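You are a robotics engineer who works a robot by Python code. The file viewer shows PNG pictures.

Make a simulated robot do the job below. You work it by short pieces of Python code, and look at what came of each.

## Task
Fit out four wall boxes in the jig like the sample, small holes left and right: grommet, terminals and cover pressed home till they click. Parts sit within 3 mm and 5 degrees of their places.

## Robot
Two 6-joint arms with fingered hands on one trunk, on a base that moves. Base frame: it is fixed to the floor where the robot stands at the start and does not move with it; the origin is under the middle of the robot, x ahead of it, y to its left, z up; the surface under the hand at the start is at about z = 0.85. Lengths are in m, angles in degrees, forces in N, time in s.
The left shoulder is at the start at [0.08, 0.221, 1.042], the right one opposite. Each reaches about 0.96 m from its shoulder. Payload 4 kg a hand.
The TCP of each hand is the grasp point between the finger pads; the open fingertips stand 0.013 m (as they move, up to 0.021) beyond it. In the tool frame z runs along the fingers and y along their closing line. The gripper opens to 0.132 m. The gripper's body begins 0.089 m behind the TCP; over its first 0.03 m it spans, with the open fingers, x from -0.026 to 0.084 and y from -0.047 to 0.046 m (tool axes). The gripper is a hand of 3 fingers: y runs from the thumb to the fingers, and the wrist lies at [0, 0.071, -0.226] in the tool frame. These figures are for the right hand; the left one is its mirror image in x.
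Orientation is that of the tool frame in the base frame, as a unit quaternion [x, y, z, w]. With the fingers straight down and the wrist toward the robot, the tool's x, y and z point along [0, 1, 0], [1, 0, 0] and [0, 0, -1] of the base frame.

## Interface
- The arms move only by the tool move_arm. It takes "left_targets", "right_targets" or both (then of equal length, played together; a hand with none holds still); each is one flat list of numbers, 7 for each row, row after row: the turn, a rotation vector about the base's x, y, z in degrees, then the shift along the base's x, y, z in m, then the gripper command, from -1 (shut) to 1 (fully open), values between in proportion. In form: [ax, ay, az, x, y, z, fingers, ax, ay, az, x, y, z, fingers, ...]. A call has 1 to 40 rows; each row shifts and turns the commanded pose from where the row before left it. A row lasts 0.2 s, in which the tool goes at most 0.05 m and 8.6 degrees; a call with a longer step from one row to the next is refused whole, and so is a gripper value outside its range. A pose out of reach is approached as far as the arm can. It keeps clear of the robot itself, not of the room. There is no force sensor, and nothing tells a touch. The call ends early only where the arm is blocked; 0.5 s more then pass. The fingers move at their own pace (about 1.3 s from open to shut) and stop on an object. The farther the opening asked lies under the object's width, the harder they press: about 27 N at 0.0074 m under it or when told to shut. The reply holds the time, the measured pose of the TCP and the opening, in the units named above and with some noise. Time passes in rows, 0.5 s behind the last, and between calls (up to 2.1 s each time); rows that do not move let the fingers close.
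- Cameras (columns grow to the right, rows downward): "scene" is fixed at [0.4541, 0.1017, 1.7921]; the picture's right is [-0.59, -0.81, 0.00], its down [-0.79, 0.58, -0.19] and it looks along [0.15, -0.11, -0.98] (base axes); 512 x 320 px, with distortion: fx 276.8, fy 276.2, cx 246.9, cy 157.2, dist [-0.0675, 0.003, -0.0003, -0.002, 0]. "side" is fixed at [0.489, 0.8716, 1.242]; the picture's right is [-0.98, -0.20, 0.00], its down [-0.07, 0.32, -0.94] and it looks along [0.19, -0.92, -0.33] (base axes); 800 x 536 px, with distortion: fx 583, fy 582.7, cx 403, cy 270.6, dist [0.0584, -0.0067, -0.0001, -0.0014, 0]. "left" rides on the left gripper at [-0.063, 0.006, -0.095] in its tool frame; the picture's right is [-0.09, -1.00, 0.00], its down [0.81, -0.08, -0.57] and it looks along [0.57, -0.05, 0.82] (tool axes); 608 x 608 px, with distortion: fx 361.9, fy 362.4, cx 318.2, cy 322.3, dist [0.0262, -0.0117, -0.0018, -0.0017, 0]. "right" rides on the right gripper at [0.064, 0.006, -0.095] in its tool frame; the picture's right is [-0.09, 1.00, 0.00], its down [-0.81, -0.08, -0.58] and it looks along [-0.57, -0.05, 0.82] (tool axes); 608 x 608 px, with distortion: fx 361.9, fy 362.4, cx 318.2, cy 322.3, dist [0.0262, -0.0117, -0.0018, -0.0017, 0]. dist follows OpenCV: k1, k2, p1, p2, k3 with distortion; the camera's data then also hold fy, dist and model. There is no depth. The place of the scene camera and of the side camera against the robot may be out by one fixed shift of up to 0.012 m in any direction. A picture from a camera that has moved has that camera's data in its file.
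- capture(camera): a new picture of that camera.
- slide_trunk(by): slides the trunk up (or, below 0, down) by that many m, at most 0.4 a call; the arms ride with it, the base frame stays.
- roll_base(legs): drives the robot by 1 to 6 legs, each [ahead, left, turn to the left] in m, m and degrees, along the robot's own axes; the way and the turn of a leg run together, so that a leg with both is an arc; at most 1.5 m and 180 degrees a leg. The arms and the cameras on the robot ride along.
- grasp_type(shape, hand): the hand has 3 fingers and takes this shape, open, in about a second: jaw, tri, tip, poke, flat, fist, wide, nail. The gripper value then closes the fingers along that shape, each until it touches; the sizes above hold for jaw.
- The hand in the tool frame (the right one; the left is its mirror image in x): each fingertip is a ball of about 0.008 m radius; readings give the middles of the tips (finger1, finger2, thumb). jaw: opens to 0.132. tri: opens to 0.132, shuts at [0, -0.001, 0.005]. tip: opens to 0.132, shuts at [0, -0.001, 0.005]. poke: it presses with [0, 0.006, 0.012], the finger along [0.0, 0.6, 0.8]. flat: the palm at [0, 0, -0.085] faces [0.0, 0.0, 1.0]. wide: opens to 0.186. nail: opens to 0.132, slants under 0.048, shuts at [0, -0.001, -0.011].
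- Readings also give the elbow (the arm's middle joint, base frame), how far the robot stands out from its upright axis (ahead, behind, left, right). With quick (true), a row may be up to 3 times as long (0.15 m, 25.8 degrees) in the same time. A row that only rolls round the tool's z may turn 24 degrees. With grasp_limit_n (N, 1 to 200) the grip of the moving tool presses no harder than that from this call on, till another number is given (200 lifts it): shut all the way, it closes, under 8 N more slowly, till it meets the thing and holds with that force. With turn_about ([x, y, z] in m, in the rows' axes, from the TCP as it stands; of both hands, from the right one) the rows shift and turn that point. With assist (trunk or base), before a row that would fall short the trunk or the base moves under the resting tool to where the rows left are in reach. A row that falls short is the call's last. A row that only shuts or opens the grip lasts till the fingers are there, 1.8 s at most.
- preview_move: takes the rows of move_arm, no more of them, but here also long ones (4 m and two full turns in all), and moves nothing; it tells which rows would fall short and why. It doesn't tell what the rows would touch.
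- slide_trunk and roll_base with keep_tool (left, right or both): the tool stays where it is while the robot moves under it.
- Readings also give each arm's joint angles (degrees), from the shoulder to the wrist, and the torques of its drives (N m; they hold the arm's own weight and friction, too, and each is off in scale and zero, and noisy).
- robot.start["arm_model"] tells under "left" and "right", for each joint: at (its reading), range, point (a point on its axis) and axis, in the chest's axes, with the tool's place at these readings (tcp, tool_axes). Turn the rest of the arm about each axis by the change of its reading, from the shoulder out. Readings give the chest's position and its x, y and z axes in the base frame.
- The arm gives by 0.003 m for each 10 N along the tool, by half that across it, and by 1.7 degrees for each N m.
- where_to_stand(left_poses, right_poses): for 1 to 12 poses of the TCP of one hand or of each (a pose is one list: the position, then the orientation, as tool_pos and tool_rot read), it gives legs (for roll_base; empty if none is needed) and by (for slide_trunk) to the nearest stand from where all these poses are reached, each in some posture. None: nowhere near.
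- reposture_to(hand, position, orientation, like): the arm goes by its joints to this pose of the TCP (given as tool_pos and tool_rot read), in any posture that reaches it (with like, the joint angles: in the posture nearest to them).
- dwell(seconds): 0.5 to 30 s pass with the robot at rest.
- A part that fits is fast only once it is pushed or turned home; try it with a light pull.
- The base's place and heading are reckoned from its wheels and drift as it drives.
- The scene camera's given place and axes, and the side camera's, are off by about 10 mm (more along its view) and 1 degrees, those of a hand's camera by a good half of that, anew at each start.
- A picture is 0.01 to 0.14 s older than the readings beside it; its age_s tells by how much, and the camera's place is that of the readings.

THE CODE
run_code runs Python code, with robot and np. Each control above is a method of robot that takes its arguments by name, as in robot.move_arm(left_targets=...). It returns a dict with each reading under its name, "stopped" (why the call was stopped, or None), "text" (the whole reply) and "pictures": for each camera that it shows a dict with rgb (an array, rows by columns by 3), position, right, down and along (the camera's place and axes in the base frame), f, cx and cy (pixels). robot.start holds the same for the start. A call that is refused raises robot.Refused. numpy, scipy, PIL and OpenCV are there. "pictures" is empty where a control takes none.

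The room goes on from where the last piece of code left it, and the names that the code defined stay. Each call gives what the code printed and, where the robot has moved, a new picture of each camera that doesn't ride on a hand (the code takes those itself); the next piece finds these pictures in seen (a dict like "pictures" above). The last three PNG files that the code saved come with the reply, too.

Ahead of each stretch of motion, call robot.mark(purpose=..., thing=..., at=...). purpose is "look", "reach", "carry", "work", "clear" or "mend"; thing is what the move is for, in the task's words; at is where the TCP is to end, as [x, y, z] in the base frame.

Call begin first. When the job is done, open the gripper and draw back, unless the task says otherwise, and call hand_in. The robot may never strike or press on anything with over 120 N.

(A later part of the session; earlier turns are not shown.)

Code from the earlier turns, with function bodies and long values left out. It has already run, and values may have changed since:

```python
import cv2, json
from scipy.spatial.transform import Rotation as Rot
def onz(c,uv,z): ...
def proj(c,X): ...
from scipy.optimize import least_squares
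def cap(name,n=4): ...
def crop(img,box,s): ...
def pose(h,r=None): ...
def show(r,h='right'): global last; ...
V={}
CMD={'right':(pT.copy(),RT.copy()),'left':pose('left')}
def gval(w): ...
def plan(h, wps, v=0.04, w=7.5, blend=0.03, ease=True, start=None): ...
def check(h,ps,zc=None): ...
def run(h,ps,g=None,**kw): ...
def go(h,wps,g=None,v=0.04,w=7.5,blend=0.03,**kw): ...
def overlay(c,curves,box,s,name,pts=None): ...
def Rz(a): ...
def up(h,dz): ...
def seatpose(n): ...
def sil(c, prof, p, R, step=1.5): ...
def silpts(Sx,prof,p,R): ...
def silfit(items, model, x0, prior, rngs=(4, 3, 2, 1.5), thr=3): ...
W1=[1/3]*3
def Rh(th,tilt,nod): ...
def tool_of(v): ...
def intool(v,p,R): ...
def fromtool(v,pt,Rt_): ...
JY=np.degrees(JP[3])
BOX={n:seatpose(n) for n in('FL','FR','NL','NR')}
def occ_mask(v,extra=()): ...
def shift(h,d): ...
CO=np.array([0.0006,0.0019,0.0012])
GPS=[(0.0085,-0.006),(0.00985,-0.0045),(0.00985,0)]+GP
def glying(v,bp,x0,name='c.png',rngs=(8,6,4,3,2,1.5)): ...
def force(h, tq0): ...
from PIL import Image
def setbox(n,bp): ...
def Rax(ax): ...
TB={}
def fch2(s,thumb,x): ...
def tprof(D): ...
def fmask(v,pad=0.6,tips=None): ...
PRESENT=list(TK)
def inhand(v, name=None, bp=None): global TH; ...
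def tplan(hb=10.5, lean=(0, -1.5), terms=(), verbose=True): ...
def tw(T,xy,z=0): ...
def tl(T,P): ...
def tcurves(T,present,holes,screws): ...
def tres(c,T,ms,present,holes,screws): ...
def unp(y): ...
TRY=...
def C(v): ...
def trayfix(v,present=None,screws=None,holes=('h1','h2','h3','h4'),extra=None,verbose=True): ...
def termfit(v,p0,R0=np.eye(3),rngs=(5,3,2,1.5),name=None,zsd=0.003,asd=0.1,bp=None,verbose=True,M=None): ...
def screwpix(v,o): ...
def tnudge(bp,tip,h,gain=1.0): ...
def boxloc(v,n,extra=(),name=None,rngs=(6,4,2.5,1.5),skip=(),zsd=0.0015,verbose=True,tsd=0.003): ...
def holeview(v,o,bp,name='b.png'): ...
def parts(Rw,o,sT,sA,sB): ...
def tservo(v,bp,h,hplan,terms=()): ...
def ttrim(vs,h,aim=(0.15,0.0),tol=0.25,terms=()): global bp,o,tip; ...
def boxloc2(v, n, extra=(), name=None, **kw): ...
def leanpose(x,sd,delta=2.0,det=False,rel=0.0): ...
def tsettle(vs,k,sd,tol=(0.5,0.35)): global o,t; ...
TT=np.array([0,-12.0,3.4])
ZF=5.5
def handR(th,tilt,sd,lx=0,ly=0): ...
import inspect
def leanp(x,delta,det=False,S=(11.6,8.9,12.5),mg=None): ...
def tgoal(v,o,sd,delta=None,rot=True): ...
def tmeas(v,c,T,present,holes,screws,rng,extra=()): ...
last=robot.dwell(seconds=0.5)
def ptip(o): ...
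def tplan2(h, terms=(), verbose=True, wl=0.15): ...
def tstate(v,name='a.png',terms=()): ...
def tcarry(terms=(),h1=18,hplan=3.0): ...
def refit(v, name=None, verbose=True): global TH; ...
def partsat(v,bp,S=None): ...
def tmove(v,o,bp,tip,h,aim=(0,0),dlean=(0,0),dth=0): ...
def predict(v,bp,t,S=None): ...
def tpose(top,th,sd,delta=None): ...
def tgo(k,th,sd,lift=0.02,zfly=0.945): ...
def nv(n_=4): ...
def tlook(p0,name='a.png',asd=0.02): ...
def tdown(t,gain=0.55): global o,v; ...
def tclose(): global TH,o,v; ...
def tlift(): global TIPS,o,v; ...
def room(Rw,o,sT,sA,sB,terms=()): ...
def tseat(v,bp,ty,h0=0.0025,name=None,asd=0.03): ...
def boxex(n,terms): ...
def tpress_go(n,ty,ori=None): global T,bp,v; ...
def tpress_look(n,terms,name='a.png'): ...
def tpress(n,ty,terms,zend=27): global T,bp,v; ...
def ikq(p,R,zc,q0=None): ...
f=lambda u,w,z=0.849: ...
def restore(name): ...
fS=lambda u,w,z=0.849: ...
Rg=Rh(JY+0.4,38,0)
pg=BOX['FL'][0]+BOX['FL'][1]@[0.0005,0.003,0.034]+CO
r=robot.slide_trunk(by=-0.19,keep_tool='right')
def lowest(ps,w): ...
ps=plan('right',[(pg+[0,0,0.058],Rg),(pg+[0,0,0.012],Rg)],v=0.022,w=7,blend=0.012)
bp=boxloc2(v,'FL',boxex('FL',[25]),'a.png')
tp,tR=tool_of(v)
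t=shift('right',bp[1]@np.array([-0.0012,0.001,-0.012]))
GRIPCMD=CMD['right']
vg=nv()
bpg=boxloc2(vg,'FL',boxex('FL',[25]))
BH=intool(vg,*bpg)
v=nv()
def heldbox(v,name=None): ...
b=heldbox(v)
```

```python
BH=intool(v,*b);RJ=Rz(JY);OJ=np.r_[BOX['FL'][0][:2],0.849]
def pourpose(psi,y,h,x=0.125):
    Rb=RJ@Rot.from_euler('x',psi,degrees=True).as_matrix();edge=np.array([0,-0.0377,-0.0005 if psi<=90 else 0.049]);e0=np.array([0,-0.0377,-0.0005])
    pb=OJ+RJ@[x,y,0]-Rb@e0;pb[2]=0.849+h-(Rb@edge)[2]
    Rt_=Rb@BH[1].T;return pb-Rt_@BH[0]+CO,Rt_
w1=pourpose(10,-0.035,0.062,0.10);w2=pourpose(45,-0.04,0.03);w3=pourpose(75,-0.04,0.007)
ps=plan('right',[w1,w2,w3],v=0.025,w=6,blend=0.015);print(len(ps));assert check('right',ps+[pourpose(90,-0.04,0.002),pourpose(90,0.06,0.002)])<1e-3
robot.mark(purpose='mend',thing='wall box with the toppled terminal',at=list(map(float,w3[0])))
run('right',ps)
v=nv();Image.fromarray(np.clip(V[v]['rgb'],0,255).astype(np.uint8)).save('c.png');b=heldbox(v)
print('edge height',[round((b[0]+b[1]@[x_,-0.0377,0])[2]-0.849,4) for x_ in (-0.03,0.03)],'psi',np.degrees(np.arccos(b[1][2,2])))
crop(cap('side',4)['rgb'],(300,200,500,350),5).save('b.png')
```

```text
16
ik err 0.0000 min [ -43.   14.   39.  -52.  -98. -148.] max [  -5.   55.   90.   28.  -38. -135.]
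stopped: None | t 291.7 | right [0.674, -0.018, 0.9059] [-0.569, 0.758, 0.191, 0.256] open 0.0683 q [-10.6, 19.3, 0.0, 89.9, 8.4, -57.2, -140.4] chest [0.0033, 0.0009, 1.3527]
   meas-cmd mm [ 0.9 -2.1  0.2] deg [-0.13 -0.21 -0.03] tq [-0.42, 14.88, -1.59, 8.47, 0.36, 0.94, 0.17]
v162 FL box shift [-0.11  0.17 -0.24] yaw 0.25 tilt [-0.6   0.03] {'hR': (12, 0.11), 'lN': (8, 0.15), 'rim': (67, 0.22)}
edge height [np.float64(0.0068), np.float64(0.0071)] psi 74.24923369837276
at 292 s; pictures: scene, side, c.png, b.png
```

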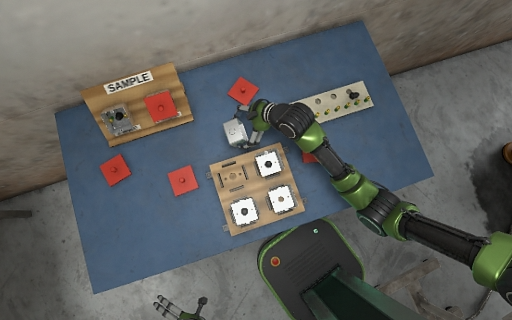

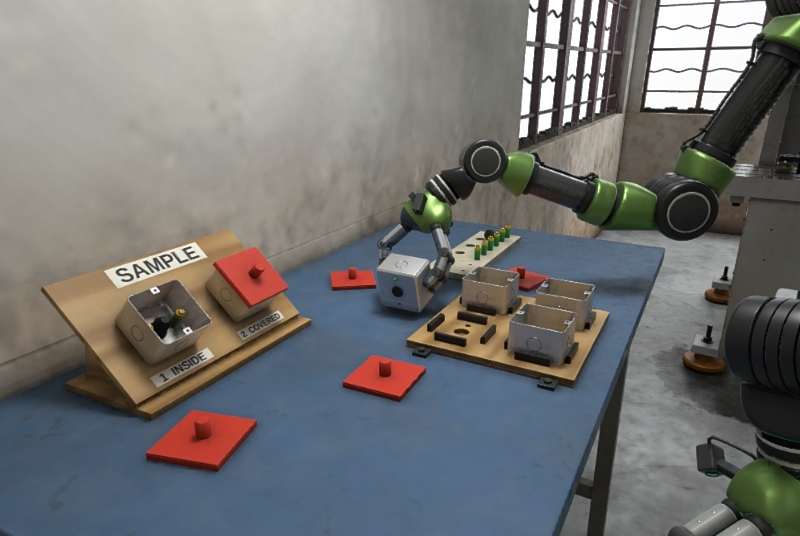

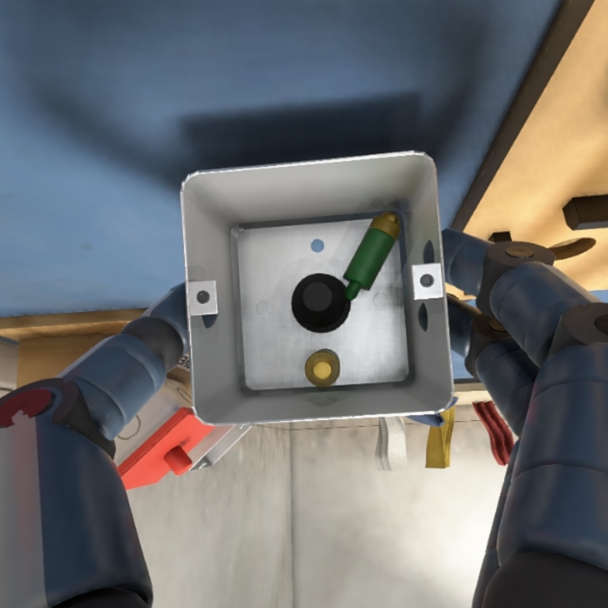

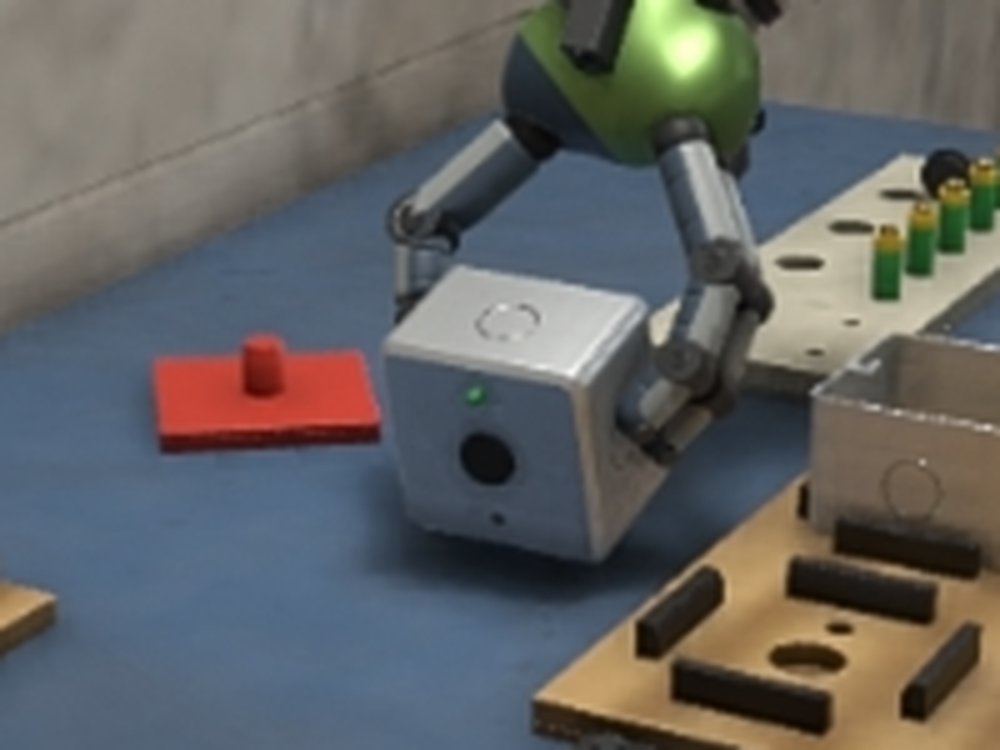

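```python
BH=intool(v,*b)
a1=pourpose(82,-0.045,0.005);a2=pourpose(89,-0.045,0.003);a3=pourpose(89.5,0.09,0.003)
ps=[a1,a2,a2]+[(a2[0]+(a3[0]-a2[0])*s,a3[1]) for s in (1/3,2/3,1)];assert check('right',ps)<1e-3
robot.mark(purpose='mend',thing='toppled terminal',at=list(map(float,a3[0])))
run('right',ps)
v=nv();Image.fromarray(np.clip(V[v]['rgb'],0,255).astype(np.uint8)).save('c.png')
crop(cap('side',4)['rgb'],(300,200,500,350),5).save('b.png')
```

```text
ik err 0.0000 min [ -18.   14.   72.   13.  -51. -147.] max [  -5.   25.   89.   28.  -36. -131.]
stopped: None | t 293.5 | right [0.706, 0.0947, 0.8937] [-0.537, 0.72, 0.266, 0.351] open 0.0683 q [-17.9, 24.1, 0.0, 73.6, 13.6, -36.8, -131.4] chest [0.0034, 0.0012, 1.3527]
   meas-cmd mm [-1.3 -2.7 -0.6] deg [-0.11  0.19  0.  ] tq [-0.31, 17.08, -1.26, 8.09, 0.46, 1.12, 0.31]
at 294 s; pictures: scene, side, c.png, b.png
```

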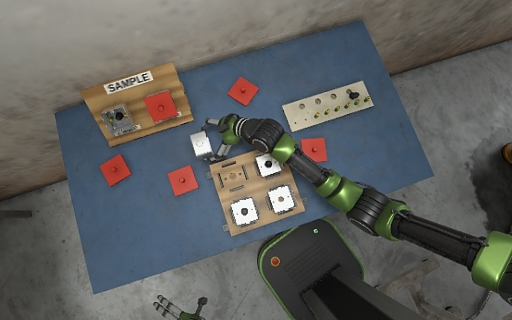

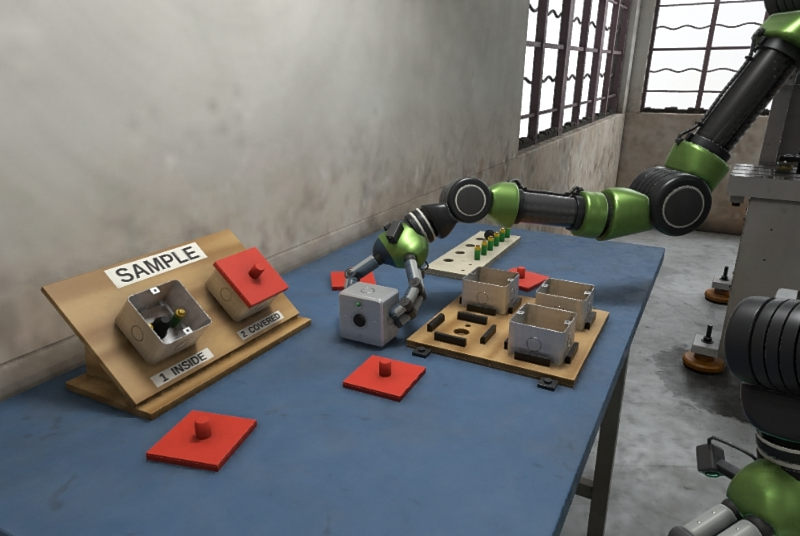

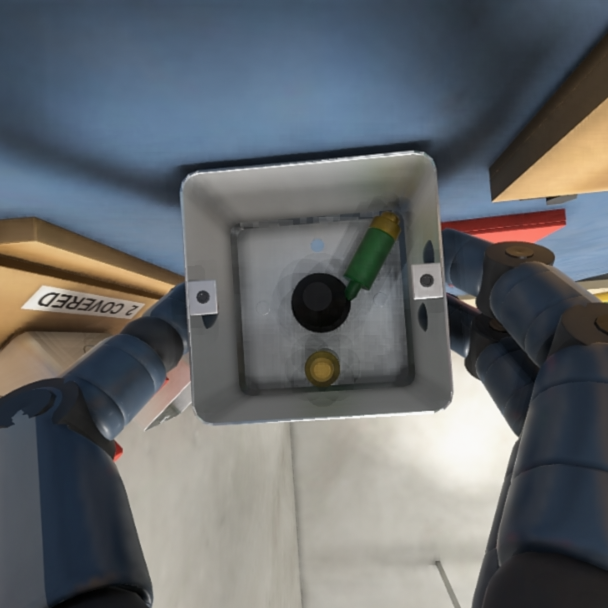

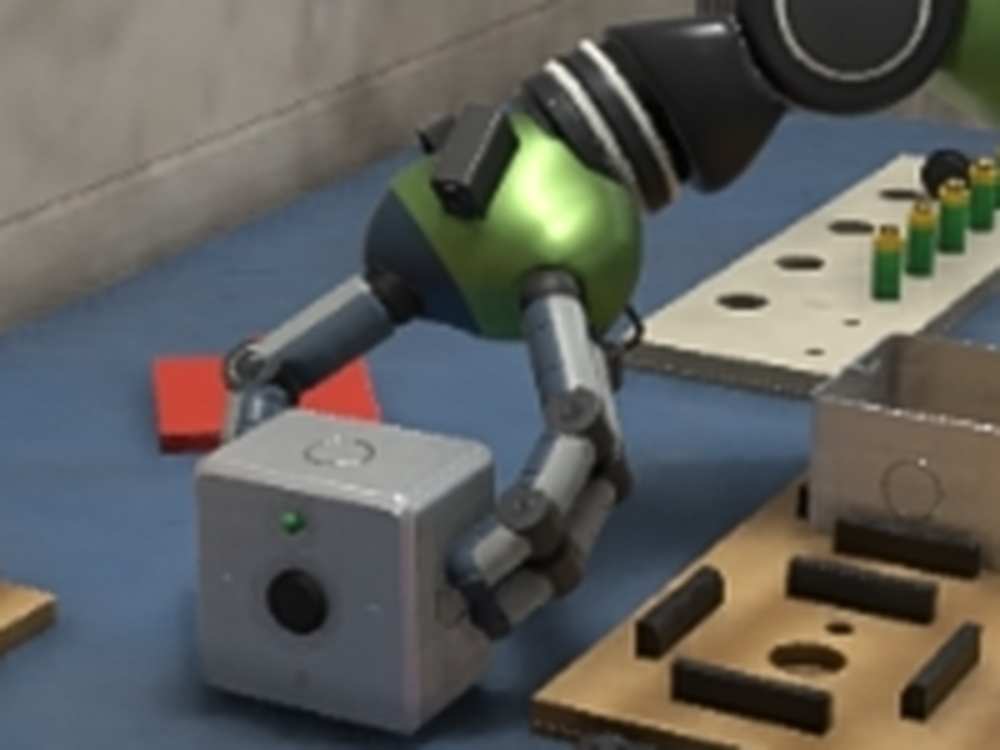

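```python
a1=pourpose(92,0.03,0.008,0.135);a2=pourpose(98,-0.005,0.012,0.14);a3=pourpose(108,-0.005,0.016,0.14)
ps=plan('right',[a1,a2,a3],v=0.025,w=4,blend=0.01);print(len(ps));assert check('right',ps+[pourpose(120,-0.005,0.038,0.14)])<1e-3
print('camera corner',[(a3[0]+a3[1]@np.array([0.084,0,z_]))[2].round(4)-0.849 for z_ in (-0.089,-0.119)])
robot.mark(purpose='mend',thing='toppled terminal',at=list(map(float,a3[0])))
run('right',ps)
v=nv();Image.fromarray(np.clip(V[v]['rgb'],0,255).astype(np.uint8)).save('c.png')
crop(cap('side',4)['rgb'],(300,200,500,350),5).save('b.png')
```

```text
8
ik err 0.0061 min [ -17.   15.   74.   16.  -38. -172.] max [  -2.   23.   80.   76.  -32. -134.]
Traceback (most recent call last):
  File "code225", line 3, in <module>
    ps=plan('right',[a1,a2,a3],v=0.025,w=4,blend=0.01);print(len(ps));assert check('right',ps+[pourpose(120,-0.005,0.038,0.14)])<1e-3
                                                                             ^^^^^^^^^^^^^^^^^^^^^^^^^^^^^^^^^^^^^^^^^^^^^^^^^^^^^^^^
AssertionError
at 294 s; pictures: none, as the robot has not moved
```

```python
def pourpose(psi,y,h,x=0.125,yaw=0,roll=0):
    Rb=RJ@Rz(yaw)@Rot.from_euler('x',psi,degrees=True).as_matrix()@Rz(roll);e0=np.array([0,-0.0377,-0.0005])
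    cs_=np.array([[sx*0.034,-0.0377,z_] for sx in (-1,1) for z_ in (-0.0005,0.049)])
    pb=OJ+RJ@[x,y,0]-Rb@e0;pb[2]=0.849+h-(cs_@Rb.T)[:,2].min()
    Rt_=Rb@BH[1].T;return pb-Rt_@BH[0]+CO,Rt_
for yaw in (-15,0,10,20):
    print(yaw,[ikq(*pourpose(ps_,-0.005,h_,0.14,yaw),1.352) for ps_,h_ in ((108,0.016),(118,0.034),(125,0.046))])
```

```text
-15 ['ok [-9, 8, 88, 20, -22, -123] el 0.99', 'ok [-8, 7, 86, 46, -14, -143] el 0.98', 'ok [-8, 6, 84, 80, -11, -172] el 0.98']
0 ['ok [-3, 16, 77, 57, -34, -163] el 1.00', 'NO0.003 [-2, 15, 75, 74, -32, -172] el 1.00', 'NO0.013 [-2, 14, 76, 80, -32, -172] el 1.00']
10 ['NO0.007 [-1, 22, 69, 64, -43, -172] el 1.02', 'NO0.018 [0, 21, 69, 73, -43, -172] el 1.02', 'NO0.025 [1, 21, 69, 79, -43, -172] el 1.02']
20 ['NO0.028 [-1, 28, 63, 63, -51, -172] el 1.04', 'NO0.035 [1, 27, 62, 72, -51, -172] el 1.04', 'NO0.040 [2, 27, 61, 78, -51, -172] el 1.04']
at 294 s; pictures: none, as the robot has not moved
```

```python
a1=pourpose(92,0.03,0.008,0.135,-4);a2=pourpose(98,-0.005,0.012,0.142,-8);a3=pourpose(108,-0.005,0.016,0.142,-8)
ps=plan('right',[a1,a2,a3],v=0.025,w=4,blend=0.01);print(len(ps));assert check('right',ps+[pourpose(118,-0.005,0.034,0.142,-8)])<1e-3
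print('camera corner',[round((a3[0]+a3[1]@np.array([0.084,0,z_]))[2]-0.849,4) for z_ in (-0.089,-0.119)])
robot.mark(purpose='mend',thing='toppled terminal',at=list(map(float,a3[0])))
run('right',ps)
v=nv();Image.fromarray(np.clip(V[v]['rgb'],0,255).astype(np.uint8)).save('c.png')
crop(cap('side',4)['rgb'],(300,200,500,350),5).save('b.png')
```

```text
8
ik err 0.0000 min [ -17.   11.   75.   14.  -37. -164.] max [  -5.   23.   85.   67.  -22. -132.]
camera corner [np.float64(0.0104), np.float64(0.0202)]
stopped: None | t 295.7 | right [0.6889, -0.0095, 0.9099] [-0.44, 0.685, 0.313, 0.488] open 0.0682 q [-5.9, 11.5, 0.0, 83.6, 42.2, -26.4, -146.4] chest [0.0031, 0.0006, 1.3527]
   meas-cmd mm [ 1.9 -2.5  0.2] deg [-0.03 -0.11 -0.24] tq [0.47, 12.86, -0.92, 8.04, 0.73, 0.88, 0.26]
at 296 s; pictures: scene, side, c.png, b.png
```

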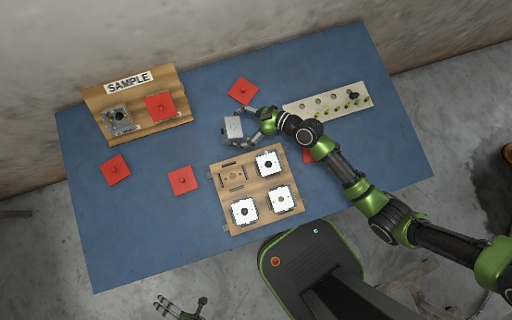

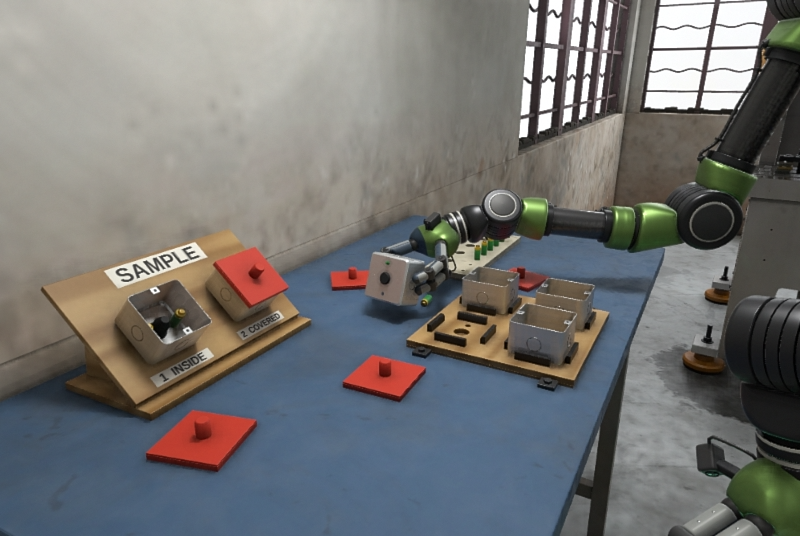

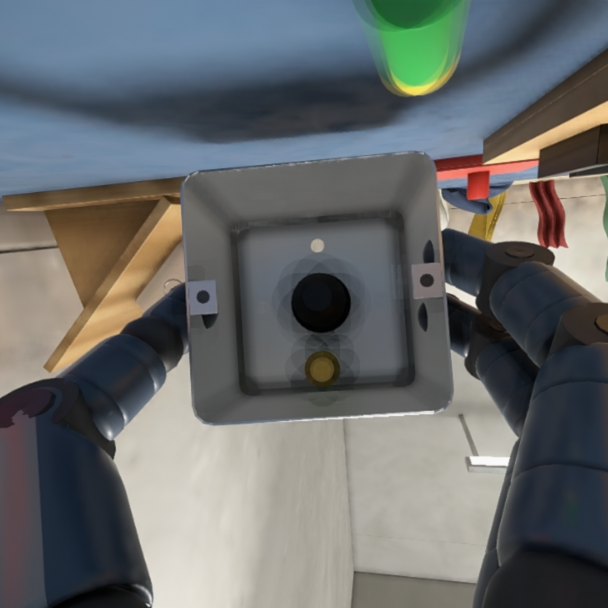

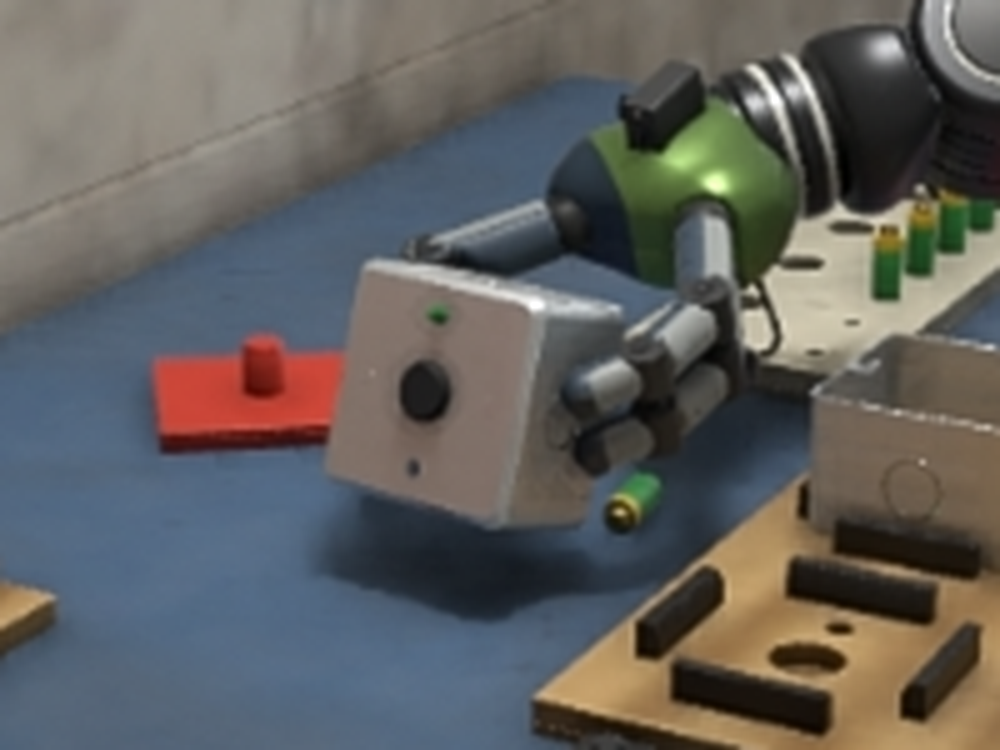

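```python
w0=pourpose(98,0.0,0.028,0.14,-6);w1=pourpose(55,0.0,0.045,0.125,0);w2=pourpose(8,-0.03,0.066,0.06)
hov=(GRIPCMD[0]+[0,0,0.06],GRIPCMD[1]);low=(GRIPCMD[0]+[0,0,0.022],GRIPCMD[1])
ps=plan('right',[w0,w1,w2,hov,low],v=0.025,w=7,blend=0.012);print(len(ps));assert check('right',ps)<1e-3
robot.mark(purpose='mend',thing='wall box',at=list(map(float,GRIPCMD[0])))
run('right',ps)
v=nv();Image.fromarray(np.clip(V[v]['rgb'],0,255).astype(np.uint8)).save('c.png');b=heldbox(v)
print('box vs where it stood',(bpg[1].T@(b[0]-bpg[0])*1000).round(2),np.degrees(Rot.from_matrix(bpg[1].T@b[1]).as_rotvec()).round(2))
print('nest centre vs where it stood',(bpg[1].T@(seatpose('FL')[0]-bpg[0])*1000).round(2),(bpg[1].T@(seatpose('FL')[0]-BOX['FL'][0])*1000).round(2))
crop(cap('side',4)['rgb'],(350,230,500,350),6).save('b.png')
```

```text
20
ik err 0.0000 min [ -45.   13.   40.  -53.  -99. -141.] max [  -7.   51.   89.   34.  -30. -131.]
stopped: None | t 301.0 | right [0.5747, 0.0818, 0.921] [-0.567, 0.757, -0.194, -0.262] open 0.0682 q [-44.5, 48.5, 0.0, 42.5, -52.7, -96.2, -137.0] chest [0.0026, 0.0004, 1.3516]
   meas-cmd mm [ 3.1 -2.4  1.5] deg [ 0.02  0.2  -0.05] tq [0.35, 21.18, -1.49, 6.7, -0.83, -0.14, -0.22]
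v165 FL box shift [ 0.03 -0.33 -0.33] yaw -0.18 tilt [ 0.21 -0.2 ] {'hR': (12, 0.1), 'lN': (7, 0.28), 'rim': (66, 0.05)}
box vs where it stood [ 0.78 -1.04 20.82] [-0.67  0.    0.35]
nest centre vs where it stood [ 1.03 -0.75 -0.38] [ 1.01 -0.61  0.79]
at 301 s; pictures: scene, side, c.png, b.png
```

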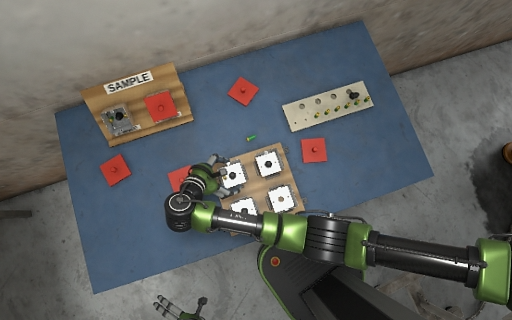

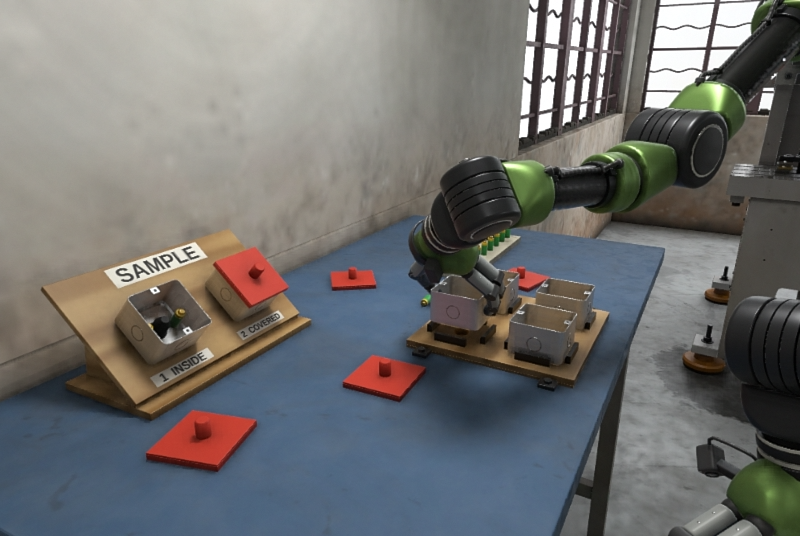

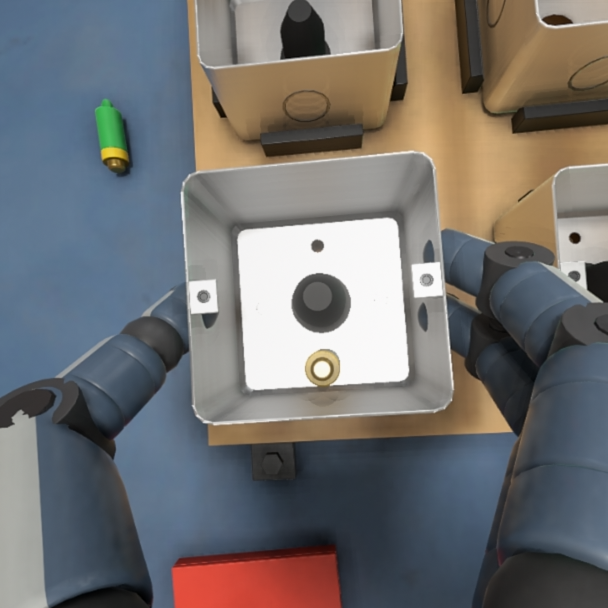

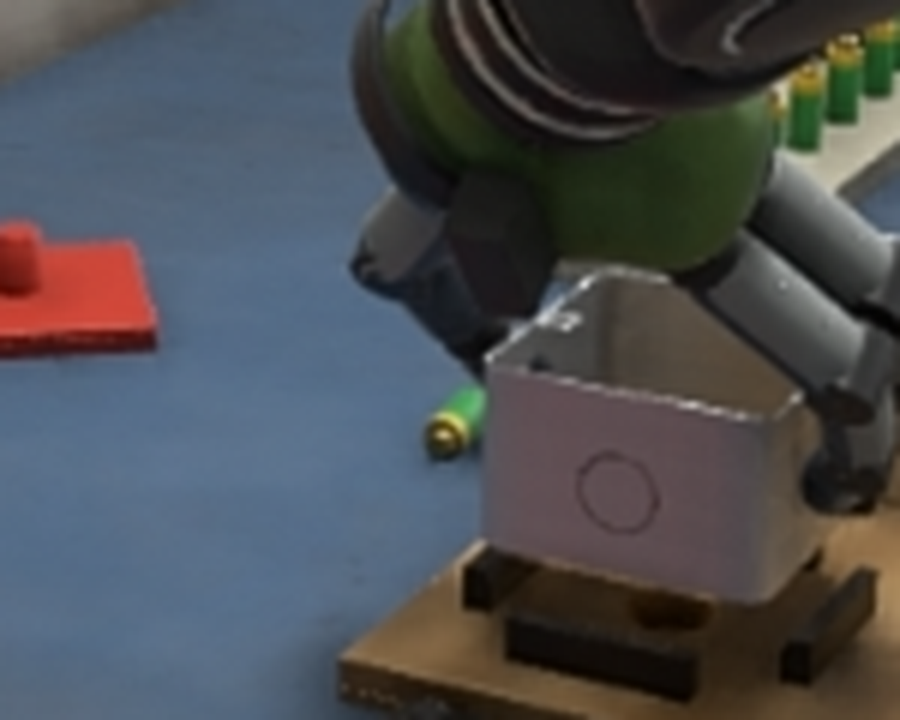

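```python
tq0=np.array(last['right_joint torques'])
run('right',[up('right',-z) for z in (0.006,0.012,0.017,0.0205,0.0218)]);print(force('right',tq0))
v=nv();b=heldbox(v);d=(bpg[1].T@(b[0]-bpg[0])*1000);print(d.round(2))
assert abs(d[2])<1.8
run('right',[CMD['right']],gval(0.098))
v=nv();bp=boxloc2(v,'FL',boxex('FL',[25]),'a.png');setbox('FL',bp)
Image.fromarray(np.clip(V[v]['rgb'],0,255).astype(np.uint8)).save('c.png')
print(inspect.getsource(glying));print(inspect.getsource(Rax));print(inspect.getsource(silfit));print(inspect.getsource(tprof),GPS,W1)
```

```text
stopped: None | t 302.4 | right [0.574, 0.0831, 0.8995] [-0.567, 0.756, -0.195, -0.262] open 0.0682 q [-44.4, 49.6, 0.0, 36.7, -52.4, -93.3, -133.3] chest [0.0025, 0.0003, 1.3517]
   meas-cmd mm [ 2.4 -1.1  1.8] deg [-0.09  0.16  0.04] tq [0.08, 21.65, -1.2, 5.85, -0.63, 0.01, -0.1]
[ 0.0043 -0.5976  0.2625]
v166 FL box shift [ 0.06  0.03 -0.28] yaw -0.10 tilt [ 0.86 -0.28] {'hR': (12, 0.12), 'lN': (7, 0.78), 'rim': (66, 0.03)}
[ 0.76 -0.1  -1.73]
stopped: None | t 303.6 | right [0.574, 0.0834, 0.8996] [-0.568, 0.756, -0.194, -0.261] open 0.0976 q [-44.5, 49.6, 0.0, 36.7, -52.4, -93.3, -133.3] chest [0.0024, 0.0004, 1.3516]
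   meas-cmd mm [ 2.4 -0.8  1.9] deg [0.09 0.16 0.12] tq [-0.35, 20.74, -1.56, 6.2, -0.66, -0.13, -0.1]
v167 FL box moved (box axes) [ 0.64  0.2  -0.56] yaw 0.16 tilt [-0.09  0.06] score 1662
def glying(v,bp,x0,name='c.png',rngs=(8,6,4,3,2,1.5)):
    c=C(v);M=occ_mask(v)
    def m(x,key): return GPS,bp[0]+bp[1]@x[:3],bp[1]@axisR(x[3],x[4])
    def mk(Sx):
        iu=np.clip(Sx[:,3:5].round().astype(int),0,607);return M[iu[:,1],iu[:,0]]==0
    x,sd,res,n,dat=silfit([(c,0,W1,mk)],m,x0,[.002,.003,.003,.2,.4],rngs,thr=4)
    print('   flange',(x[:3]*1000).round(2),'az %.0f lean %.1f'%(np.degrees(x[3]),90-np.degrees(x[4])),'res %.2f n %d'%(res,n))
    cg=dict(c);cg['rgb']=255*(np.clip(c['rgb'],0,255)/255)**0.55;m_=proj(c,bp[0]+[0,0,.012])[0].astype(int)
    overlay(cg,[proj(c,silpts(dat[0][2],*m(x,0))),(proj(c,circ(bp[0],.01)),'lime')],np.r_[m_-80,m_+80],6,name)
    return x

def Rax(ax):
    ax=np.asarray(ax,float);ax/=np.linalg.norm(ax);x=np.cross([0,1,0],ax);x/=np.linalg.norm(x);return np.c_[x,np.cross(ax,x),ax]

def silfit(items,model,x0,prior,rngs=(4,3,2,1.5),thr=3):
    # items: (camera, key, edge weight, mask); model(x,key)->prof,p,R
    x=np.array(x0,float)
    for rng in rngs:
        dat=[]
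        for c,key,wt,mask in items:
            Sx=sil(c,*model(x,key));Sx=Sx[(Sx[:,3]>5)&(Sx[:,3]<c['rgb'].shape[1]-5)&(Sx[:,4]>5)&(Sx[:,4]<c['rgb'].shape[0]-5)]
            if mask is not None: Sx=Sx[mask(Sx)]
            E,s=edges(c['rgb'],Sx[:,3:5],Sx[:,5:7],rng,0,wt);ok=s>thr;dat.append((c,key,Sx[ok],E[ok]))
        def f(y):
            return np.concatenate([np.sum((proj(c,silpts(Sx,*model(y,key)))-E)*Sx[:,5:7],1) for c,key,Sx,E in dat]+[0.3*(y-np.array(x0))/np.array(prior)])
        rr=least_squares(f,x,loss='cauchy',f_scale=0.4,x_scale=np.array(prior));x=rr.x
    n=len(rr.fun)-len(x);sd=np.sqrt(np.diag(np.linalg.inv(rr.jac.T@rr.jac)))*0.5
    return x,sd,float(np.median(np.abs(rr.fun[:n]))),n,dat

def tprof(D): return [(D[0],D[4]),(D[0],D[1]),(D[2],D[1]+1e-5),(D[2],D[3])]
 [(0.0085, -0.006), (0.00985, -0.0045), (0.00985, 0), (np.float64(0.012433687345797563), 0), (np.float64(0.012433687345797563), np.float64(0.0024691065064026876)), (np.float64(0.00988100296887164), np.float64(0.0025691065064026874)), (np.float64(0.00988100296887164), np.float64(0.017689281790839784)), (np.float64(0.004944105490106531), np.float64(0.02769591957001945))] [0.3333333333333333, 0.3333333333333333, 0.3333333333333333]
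at 304 s; pictures: scene, side, a.png, c.png
```

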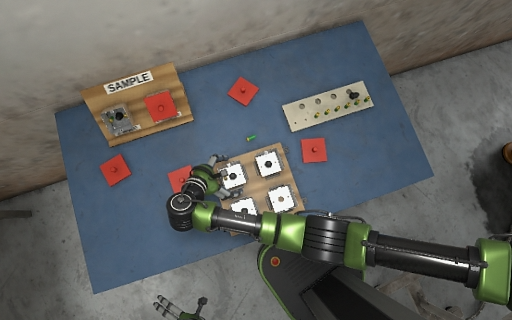

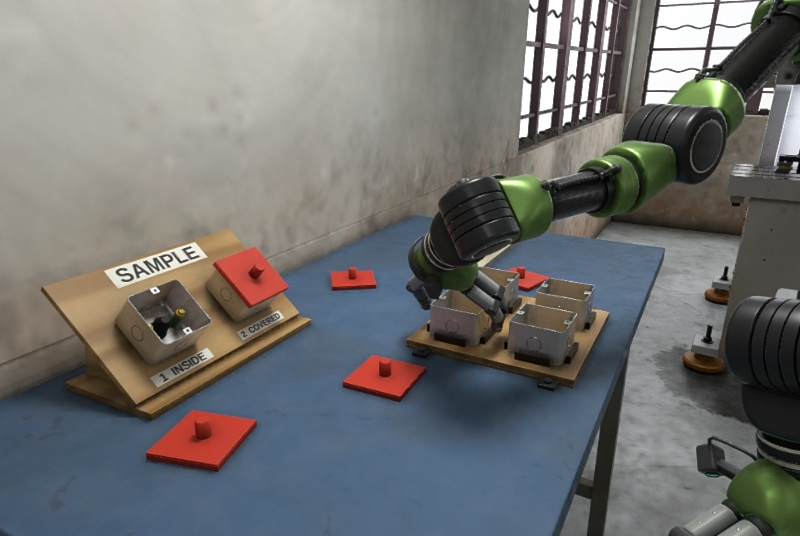

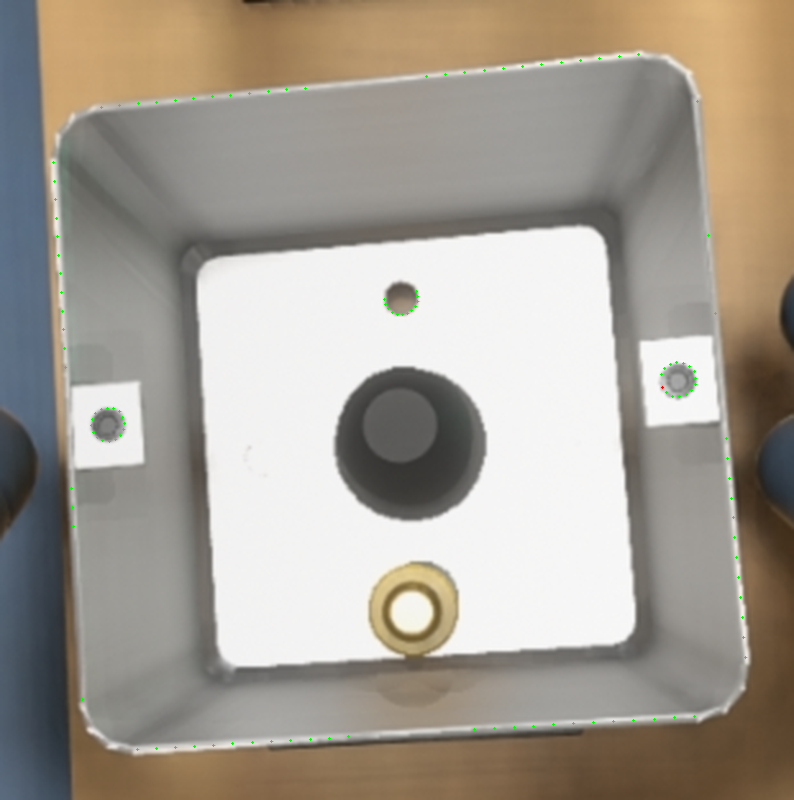

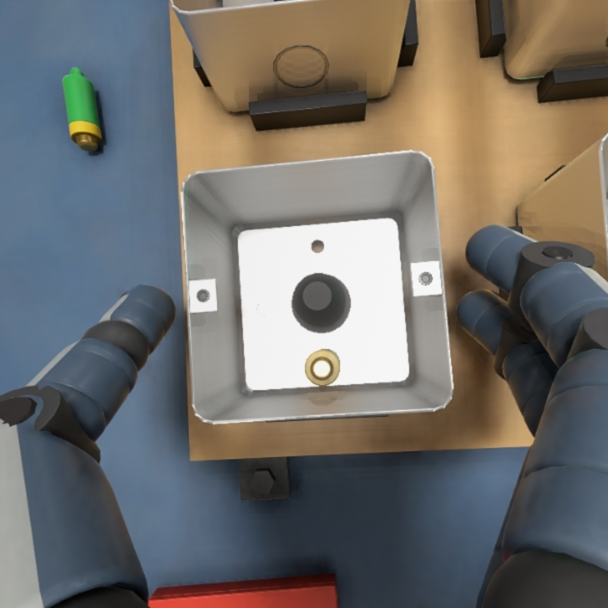

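```python
TPR=[(0.0012,-0.0075),(0.0025,-0.0055),(0.0025,0),(0.0061,0),(0.0061,0.027),(0.0037,0.027),(0.0037,0.0302)]
def Rlie(az,el=0): return Rax([np.cos(az)*np.cos(el),np.sin(az)*np.cos(el),np.sin(el)])
def tlie(vs,x0,zsd=0.002,name='a.png',rngs=(9,6,4,2.5,1.5)):
    m=lambda x,key:(TPR[3:5],x[:3],Rlie(x[3]))
    items=[]
    for vv in vs:
        M=fmask(vv) if abs(V[vv]['read']['right_fingertips'][2][1])<0.025 else occ_mask(vv)
        items.append((C(vv),0,[0.25,0.75,-1.0],lambda Sx,M=M:M[np.clip(Sx[:,4].round().astype(int),0,607),np.clip(Sx[:,3].round().astype(int),0,607)]==0))
    x,sd,res,n_,dat=silfit(items,m,x0,[.005,.005,zsd,.2],rngs,thr=4)
    print('   base',x[:3].round(4),'az of head %.1f'%np.degrees(x[3]),'res %.2f n %d'%(res,n_),(sd[:3]*1000).round(2))
    c=dat[-1][0];mm=proj(c,x[:3]+Rlie(x[3])[:,2]*0.012)[0].astype(int);Sx=sil(c,TPR,x[:3],Rlie(x[3]))
    overlay(c,[(Sx[:,3:5],'red'),(proj(c,silpts(dat[-1][2],*m(x,0))),'cyan')],np.r_[mm-60,mm+60],6,name);return x
c=C(v);pb_=onz(c,np.array([[77,82.]]),0.8555)[0];ph_=onz(c,np.array([[86,136.]]),0.8555)[0];print(pb_,ph_)
XL=tlie(['v165',v],np.r_[pb_,np.arctan2(*(ph_-pb_)[[1,0]])])
```

```text
[ 0.6424 -0.0605  0.8555] [ 0.6467 -0.0345  0.8555]
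   base [ 0.6394 -0.0647  0.854 ] az of head 77.4 res 0.14 n 6 [5.87 3.89 4.16]
at 304 s; pictures: a.png
```

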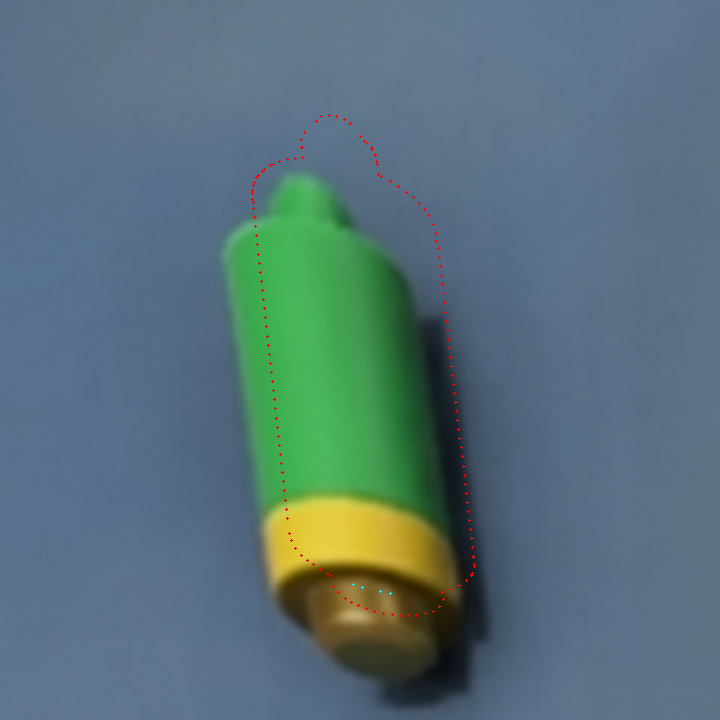

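```python
from scipy.ndimage import distance_transform_edt as edt, map_coordinates, zoom as ndzoom
def chroma_sd(vv,ctr,half=70,thr=None):
    im=C(vv)['rgb'];x0,y0=np.clip(np.array(ctr).astype(int)-half,0,608-2*half);sub=im[y0:y0+2*half,x0:x0+2*half].astype(np.float32)
    s=(sub[...,1]-sub[...,2])/(sub.sum(2)/3+25);s=cv2.resize(s,None,fx=4,fy=4,interpolation=cv2.INTER_CUBIC);m=s>(0.14 if thr is None else thr)
    sdf=(edt(~m)-edt(m))/4;return lambda uv:map_coordinates(sdf,[(uv[:,1]-y0+.5)*4-.5,(uv[:,0]-x0+.5)*4-.5],order=1,mode='nearest')
def tlie(vs,x0,zsd=0.001,name='a.png',full=False):
    x=np.r_[x0[:4],x0[4] if len(x0)>4 else 0.];xs=x.copy();PR=TPR[:5];P=lambda y:(y[:3],Rlie(y[3],y[4]))
    F=[chroma_sd(vv,proj(C(vv),x[:3]+Rlie(x[3],x[4])[:,2]*0.012)[0]) for vv in vs]
    for fs in (3,1,0.4):
        SS=[]
        for vv in vs:
            Sx=sil(C(vv),PR,*P(x));iu=np.clip(Sx[:,3:5].round().astype(int),0,607);zz=(silpts(Sx,PR,*P(x))-x[:3])@P(x)[1][:,2]
            ok=zz<0.0265
            if abs(V[vv]['read']['right_fingertips'][2][1])<0.025: ok&=fmask(vv)[iu[:,1],iu[:,0]]==0
            SS.append(Sx[ok])
        def f(y): return np.r_[np.concatenate([F_(proj(C(vv),silpts(Sx,PR,*P(y[:5]))))-y[5] for vv,F_,Sx in zip(vs,F,SS)]),(y[2]-xs[2])/zsd*2,(y[4]-xs[4])/(0.3 if full else 1e-4),y[5]*3]
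        rr=least_squares(f,np.r_[x,0],loss='cauchy',f_scale=fs,x_scale=[1e-3]*3+[.03,.03,.3]);x=rr.x[:5]
    print('   base',x[:3].round(4),'az of head %.1f el %.1f'%tuple(np.degrees(x[3:5])),'res %.2f n %d grow %.2f'%(np.median(np.abs(rr.fun)),len(rr.fun),rr.x[5]))
    c=C(vs[-1]);mm=proj(c,x[:3]+P(x)[1][:,2]*0.012)[0].astype(int)
    if name: overlay(c,[(sil(c,TPR,*P(x))[:,3:5],'red')],np.r_[mm-60,mm+60],6,name)
    return x
XL=tlie(['v165',v],np.r_[pb_[:2],0.8551,np.arctan2(*(ph_-pb_)[[1,0]])])
```

```text
   base [ 0.645  -0.0654  0.8496] az of head 79.9 el 0.0 res 0.23 n 249 grow -0.91
at 304 s; pictures: a.png
```

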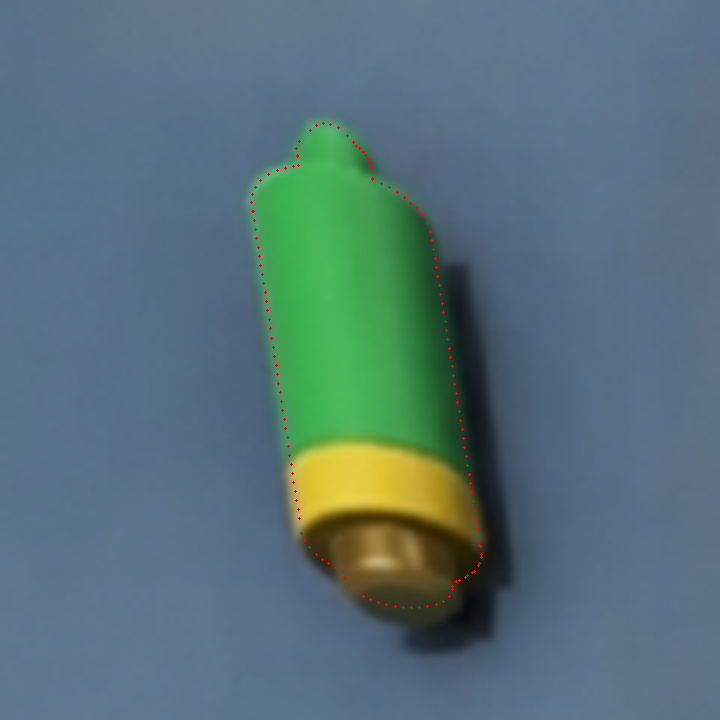

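```python
XL=tlie([v],np.r_[pb_[:2],0.8551,np.radians(80)],zsd=1e-5)
def handpts(w):
    s=w*500+8.5;out=[]
    for sv,t_,x_ in((s,True,0),(s-1,False,12),(s-1,False,-12)):
        Q,r_=fch2(sv,t_,x_);out.append(np.c_[Q,r_])
    out.append([[0,y_,z_,34] for y_,z_ in((-14,-118),(14,-118),(14,-150))]+[[0,45,-185,42],[0,71,-226,52]]+[[x_,y_,z_,8] for x_ in (50,78) for y_ in(-12,24) for z_ in(-95,-116)])
    return np.concatenate(out)/1000
def obst(X,skip=()):
    # distance of points to the boxes, jig, tray, terminals and table
    D={}
    def bx(p,R,lo,hi): Y=(X-p)@R;return np.linalg.norm(np.maximum(np.maximum(np.array(lo)-Y,Y-np.array(hi)),0),axis=1)
    for b_ in BOX: D[b_]=bx(*BOX[b_],[-.038,-.038,-.01],[.038,.038,.0495])
    D['jig']=bx(OJ,RJ,[-.185,-.19,0],[.061,.066,.013]);D['tray']=bx(np.r_[TRY['c'],0.849],Rz(np.degrees(TRY['yaw'])),[-TRY['a'],-TRY['b'],0],[TRY['a'],TRY['b'],0.0132])
    for kk in PRESENT: D[kk]=np.linalg.norm(np.maximum(np.c_[np.hypot(*(X-TB[kk])[:,:2].T)-0.0061,X[:,2]-TB[kk][2]-0.031],0),axis=1)
    for nm,pc in COV.items(): D[nm]=np.minimum(np.linalg.norm(np.maximum(np.c_[np.hypot(*(X-pc)[:,:2].T)-0.056,X[:,2]-0.857],0),axis=1),np.linalg.norm(np.maximum(np.c_[np.hypot(*(X-pc)[:,:2].T)-0.012,X[:,2]-0.878],0),axis=1))
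    D['table']=X[:,2]-0.849
    return {a:b_ for a,b_ in D.items() if a not in skip}
def handclear(p,R,w,skip=(),top=3):
    H=handpts(w);D=obst(p+H[:,:3]@R.T,skip);o_=sorted((round(float((d-H[:,3]).min()*1000),1),a) for a,d in D.items());return o_[:top]
COV=dict(c3=np.array([0.4849,-0.1941,0.876]),c2=np.array([0.7939,-0.1225,0.876]),c1=np.array([0.6514,0.2188,0.876]),c0=np.array([0.8086,0.3838,0.876]))
def liepose(x,tau,s=0.0235,zp=0.8576):
    ax=Rlie(x[3])[:,2];best=None
    R0,_,P=handR(0,tau,-1);d=R0@(np.array([-12,11.5,ZF])-TT);az=np.degrees(np.arctan2(d[1],d[0]))
    want=np.degrees(x[3])+90;R=Rz(want-az)@R0;pp=np.r_[(x[:3]+ax*s)[:2],zp];return pp-R@P/1000,R
for tau in (40,45,50):
    p_,R_=liepose(XL,tau);print(tau,'heading %.0f'%np.degrees(np.arctan2(-R_[1,1],-R_[0,1])),ikq(p_,R_,1.352),handclear(p_,R_,0.02,top=4))
for th in (-10,-25,-40):
    R_,_,P=handR(th,-36,-1);p_=TB['t1']+[0,0,0.026]-R_@P/1000;print(th,ikq(p_,R_,1.352),handclear(p_,R_,0.014,top=4))
```

```text
base [ 0.6425 -0.0598  0.8551] az of head 79.7 el -0.0 res 0.15 n 135 grow -0.45
40 heading 9 NO0.002 [-30, 45, 43, -35, -77, -172] el 1.11 [(-3.3, 'table'), (13.9, 'jig'), (22.2, 'FR'), (27.5, 'FL')]
45 heading 7 ok [-31, 49, 33, -39, -76, -170] el 1.13 [(-3.4, 'table'), (13.5, 'jig'), (23.9, 'FR'), (24.3, 'FL')]
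50 heading 5 NO0.002 [-32, 58, 12, -45, -70, -162] el 1.19 [(-3.5, 'table'), (13.0, 'jig'), (21.7, 'FL'), (25.2, 'FR')]
-10 NO0.009 [12, 3, 107, 29, -56, -172] el 0.98 [(4.6, 'tray'), (17.8, 'table'), (22.1, 't4'), (26.9, 't5')]
-25 ok [8, -1, 111, 12, -49, -154] el 0.98 [(4.6, 'tray'), (17.8, 'table'), (26.6, 't4'), (27.5, 'c3')]
-40 ok [1, -4, 114, -13, -50, -127] el 0.98 [(4.6, 'tray'), (17.8, 'table'), (26.1, 'c3'), (36.7, 't3')]
at 304 s; pictures: a.png
```

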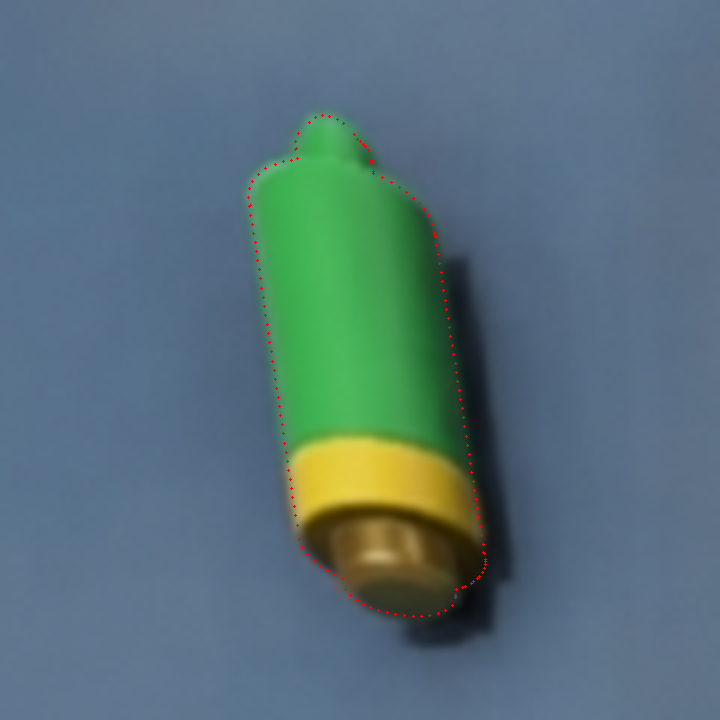

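```python
def liepose(x,tau,s=0.0235,zp=0.8578,dth=0,lift=3.0):
    ax=Rlie(x[3])[:,2]
    R0,_,P=handR(0,tau,-1);d=R0@(np.array([-12,11.5,ZF])-TT);az=np.degrees(np.arctan2(d[1],d[0]))
    want=np.degrees(x[3])+90+dth;R=Rz(want-az)@R0;R=Rot.from_rotvec(-ax*np.radians(lift)).as_matrix()@R
    pp=np.r_[(x[:3]+ax*s)[:2],zp];return pp-R@P/1000,R
TAU=42
for lf in (-4,4):
    p_,R_=liepose(XL,TAU,dth=-5,lift=lf);print(lf,[round(((p_+R_@np.array(q)/1000)[2]-0.849)*1000,1) for q in ((0,-16.5,3.7),(-12,15.5,5.5),(0,-13,3.7),(-12,12,5.5),(12,10,4))],ikq(p_,R_,1.352))
```

```text
-4 [np.float64(5.7), np.float64(11.4), np.float64(7.2), np.float64(9.9), np.float64(23.1)] ok [-29, 55, 22, -35, -74, -166] el 1.17
4 [np.float64(8.2), np.float64(9.1), np.float64(9.2), np.float64(8.1), np.float64(22.9)] ok [-30, 46, 39, -40, -77, -165] el 1.12
at 304 s; pictures: none, as the robot has not moved
```

```python
pl_,Rl_=liepose(XL,TAU,dth=-5,lift=4.5);pl_=pl_+CO
a=up('right',0.05)
ps=plan('right',[a,(np.r_[(pl_[:2]*0.8+a[0][:2]*0.2),0.945],Rl_),(pl_+[0,0,0.05],Rl_),(pl_+[0,0,0.015],Rl_)],v=0.025,w=6,blend=0.012)
gs=[gval(0.098)]*3+[gval(0.017)]*(len(ps)-3)
print(len(ps),[handclear(p-CO,R,0.098 if i<5 else 0.03,top=1) for i,(p,R) in enumerate(ps)]);assert check('right',ps+[(pl_,Rl_)])<1e-3
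robot.mark(purpose='mend',thing='toppled terminal',at=list(map(float,pl_)))
run('right',ps,gs,grasp_limit_n=2.5)
v=nv();XL2=tlie([v],XL,zsd=1e-5);tlie([v],XL2,zsd=0.01,name=None)
Image.fromarray(np.clip(V[v]['rgb'],0,255).astype(np.uint8)).save('c.png')
```

```text
11 [[(9.2, 'FL')], [(15.1, 'FL')], [(19.1, 'FL')], [(19.7, 'FL')], [(22.6, 'FL')], [(21.6, 'FL')], [(28.8, 'FR')], [(27.3, 'FR')], [(25.0, 'FR')], [(20.6, 'FR')], [(11.9, 'table')]]
ik err 0.0000 min [ -45.   44.   39.  -53.  -98. -172.] max [ -31.   49.   55.  -39.  -77. -135.]
stopped: None | t 306.4 | right [0.6503, -0.0381, 0.8821] [0.709, -0.61, 0.144, 0.324] open 0.0184 q [-30.5, 44.6, 0.0, 45.3, -39.9, -79.9, -167.6] chest [0.0027, -0.0001, 1.3516]
   meas-cmd mm [ 0.6 -1.3  1.1] deg [-0.07 -0.04  0.3 ] tq [-0.04, 19.87, -1.09, 7.13, -0.5, 0.1, -0.01]
   base [ 0.6432 -0.0596  0.8551] az of head 80.0 el -0.0 res 0.26 n 145 grow -0.63
   base [ 0.6418 -0.0611  0.8489] az of head 79.9 el -0.0 res 0.23 n 141 grow -1.19
at 306 s; pictures: scene, side, a.png, c.png
```

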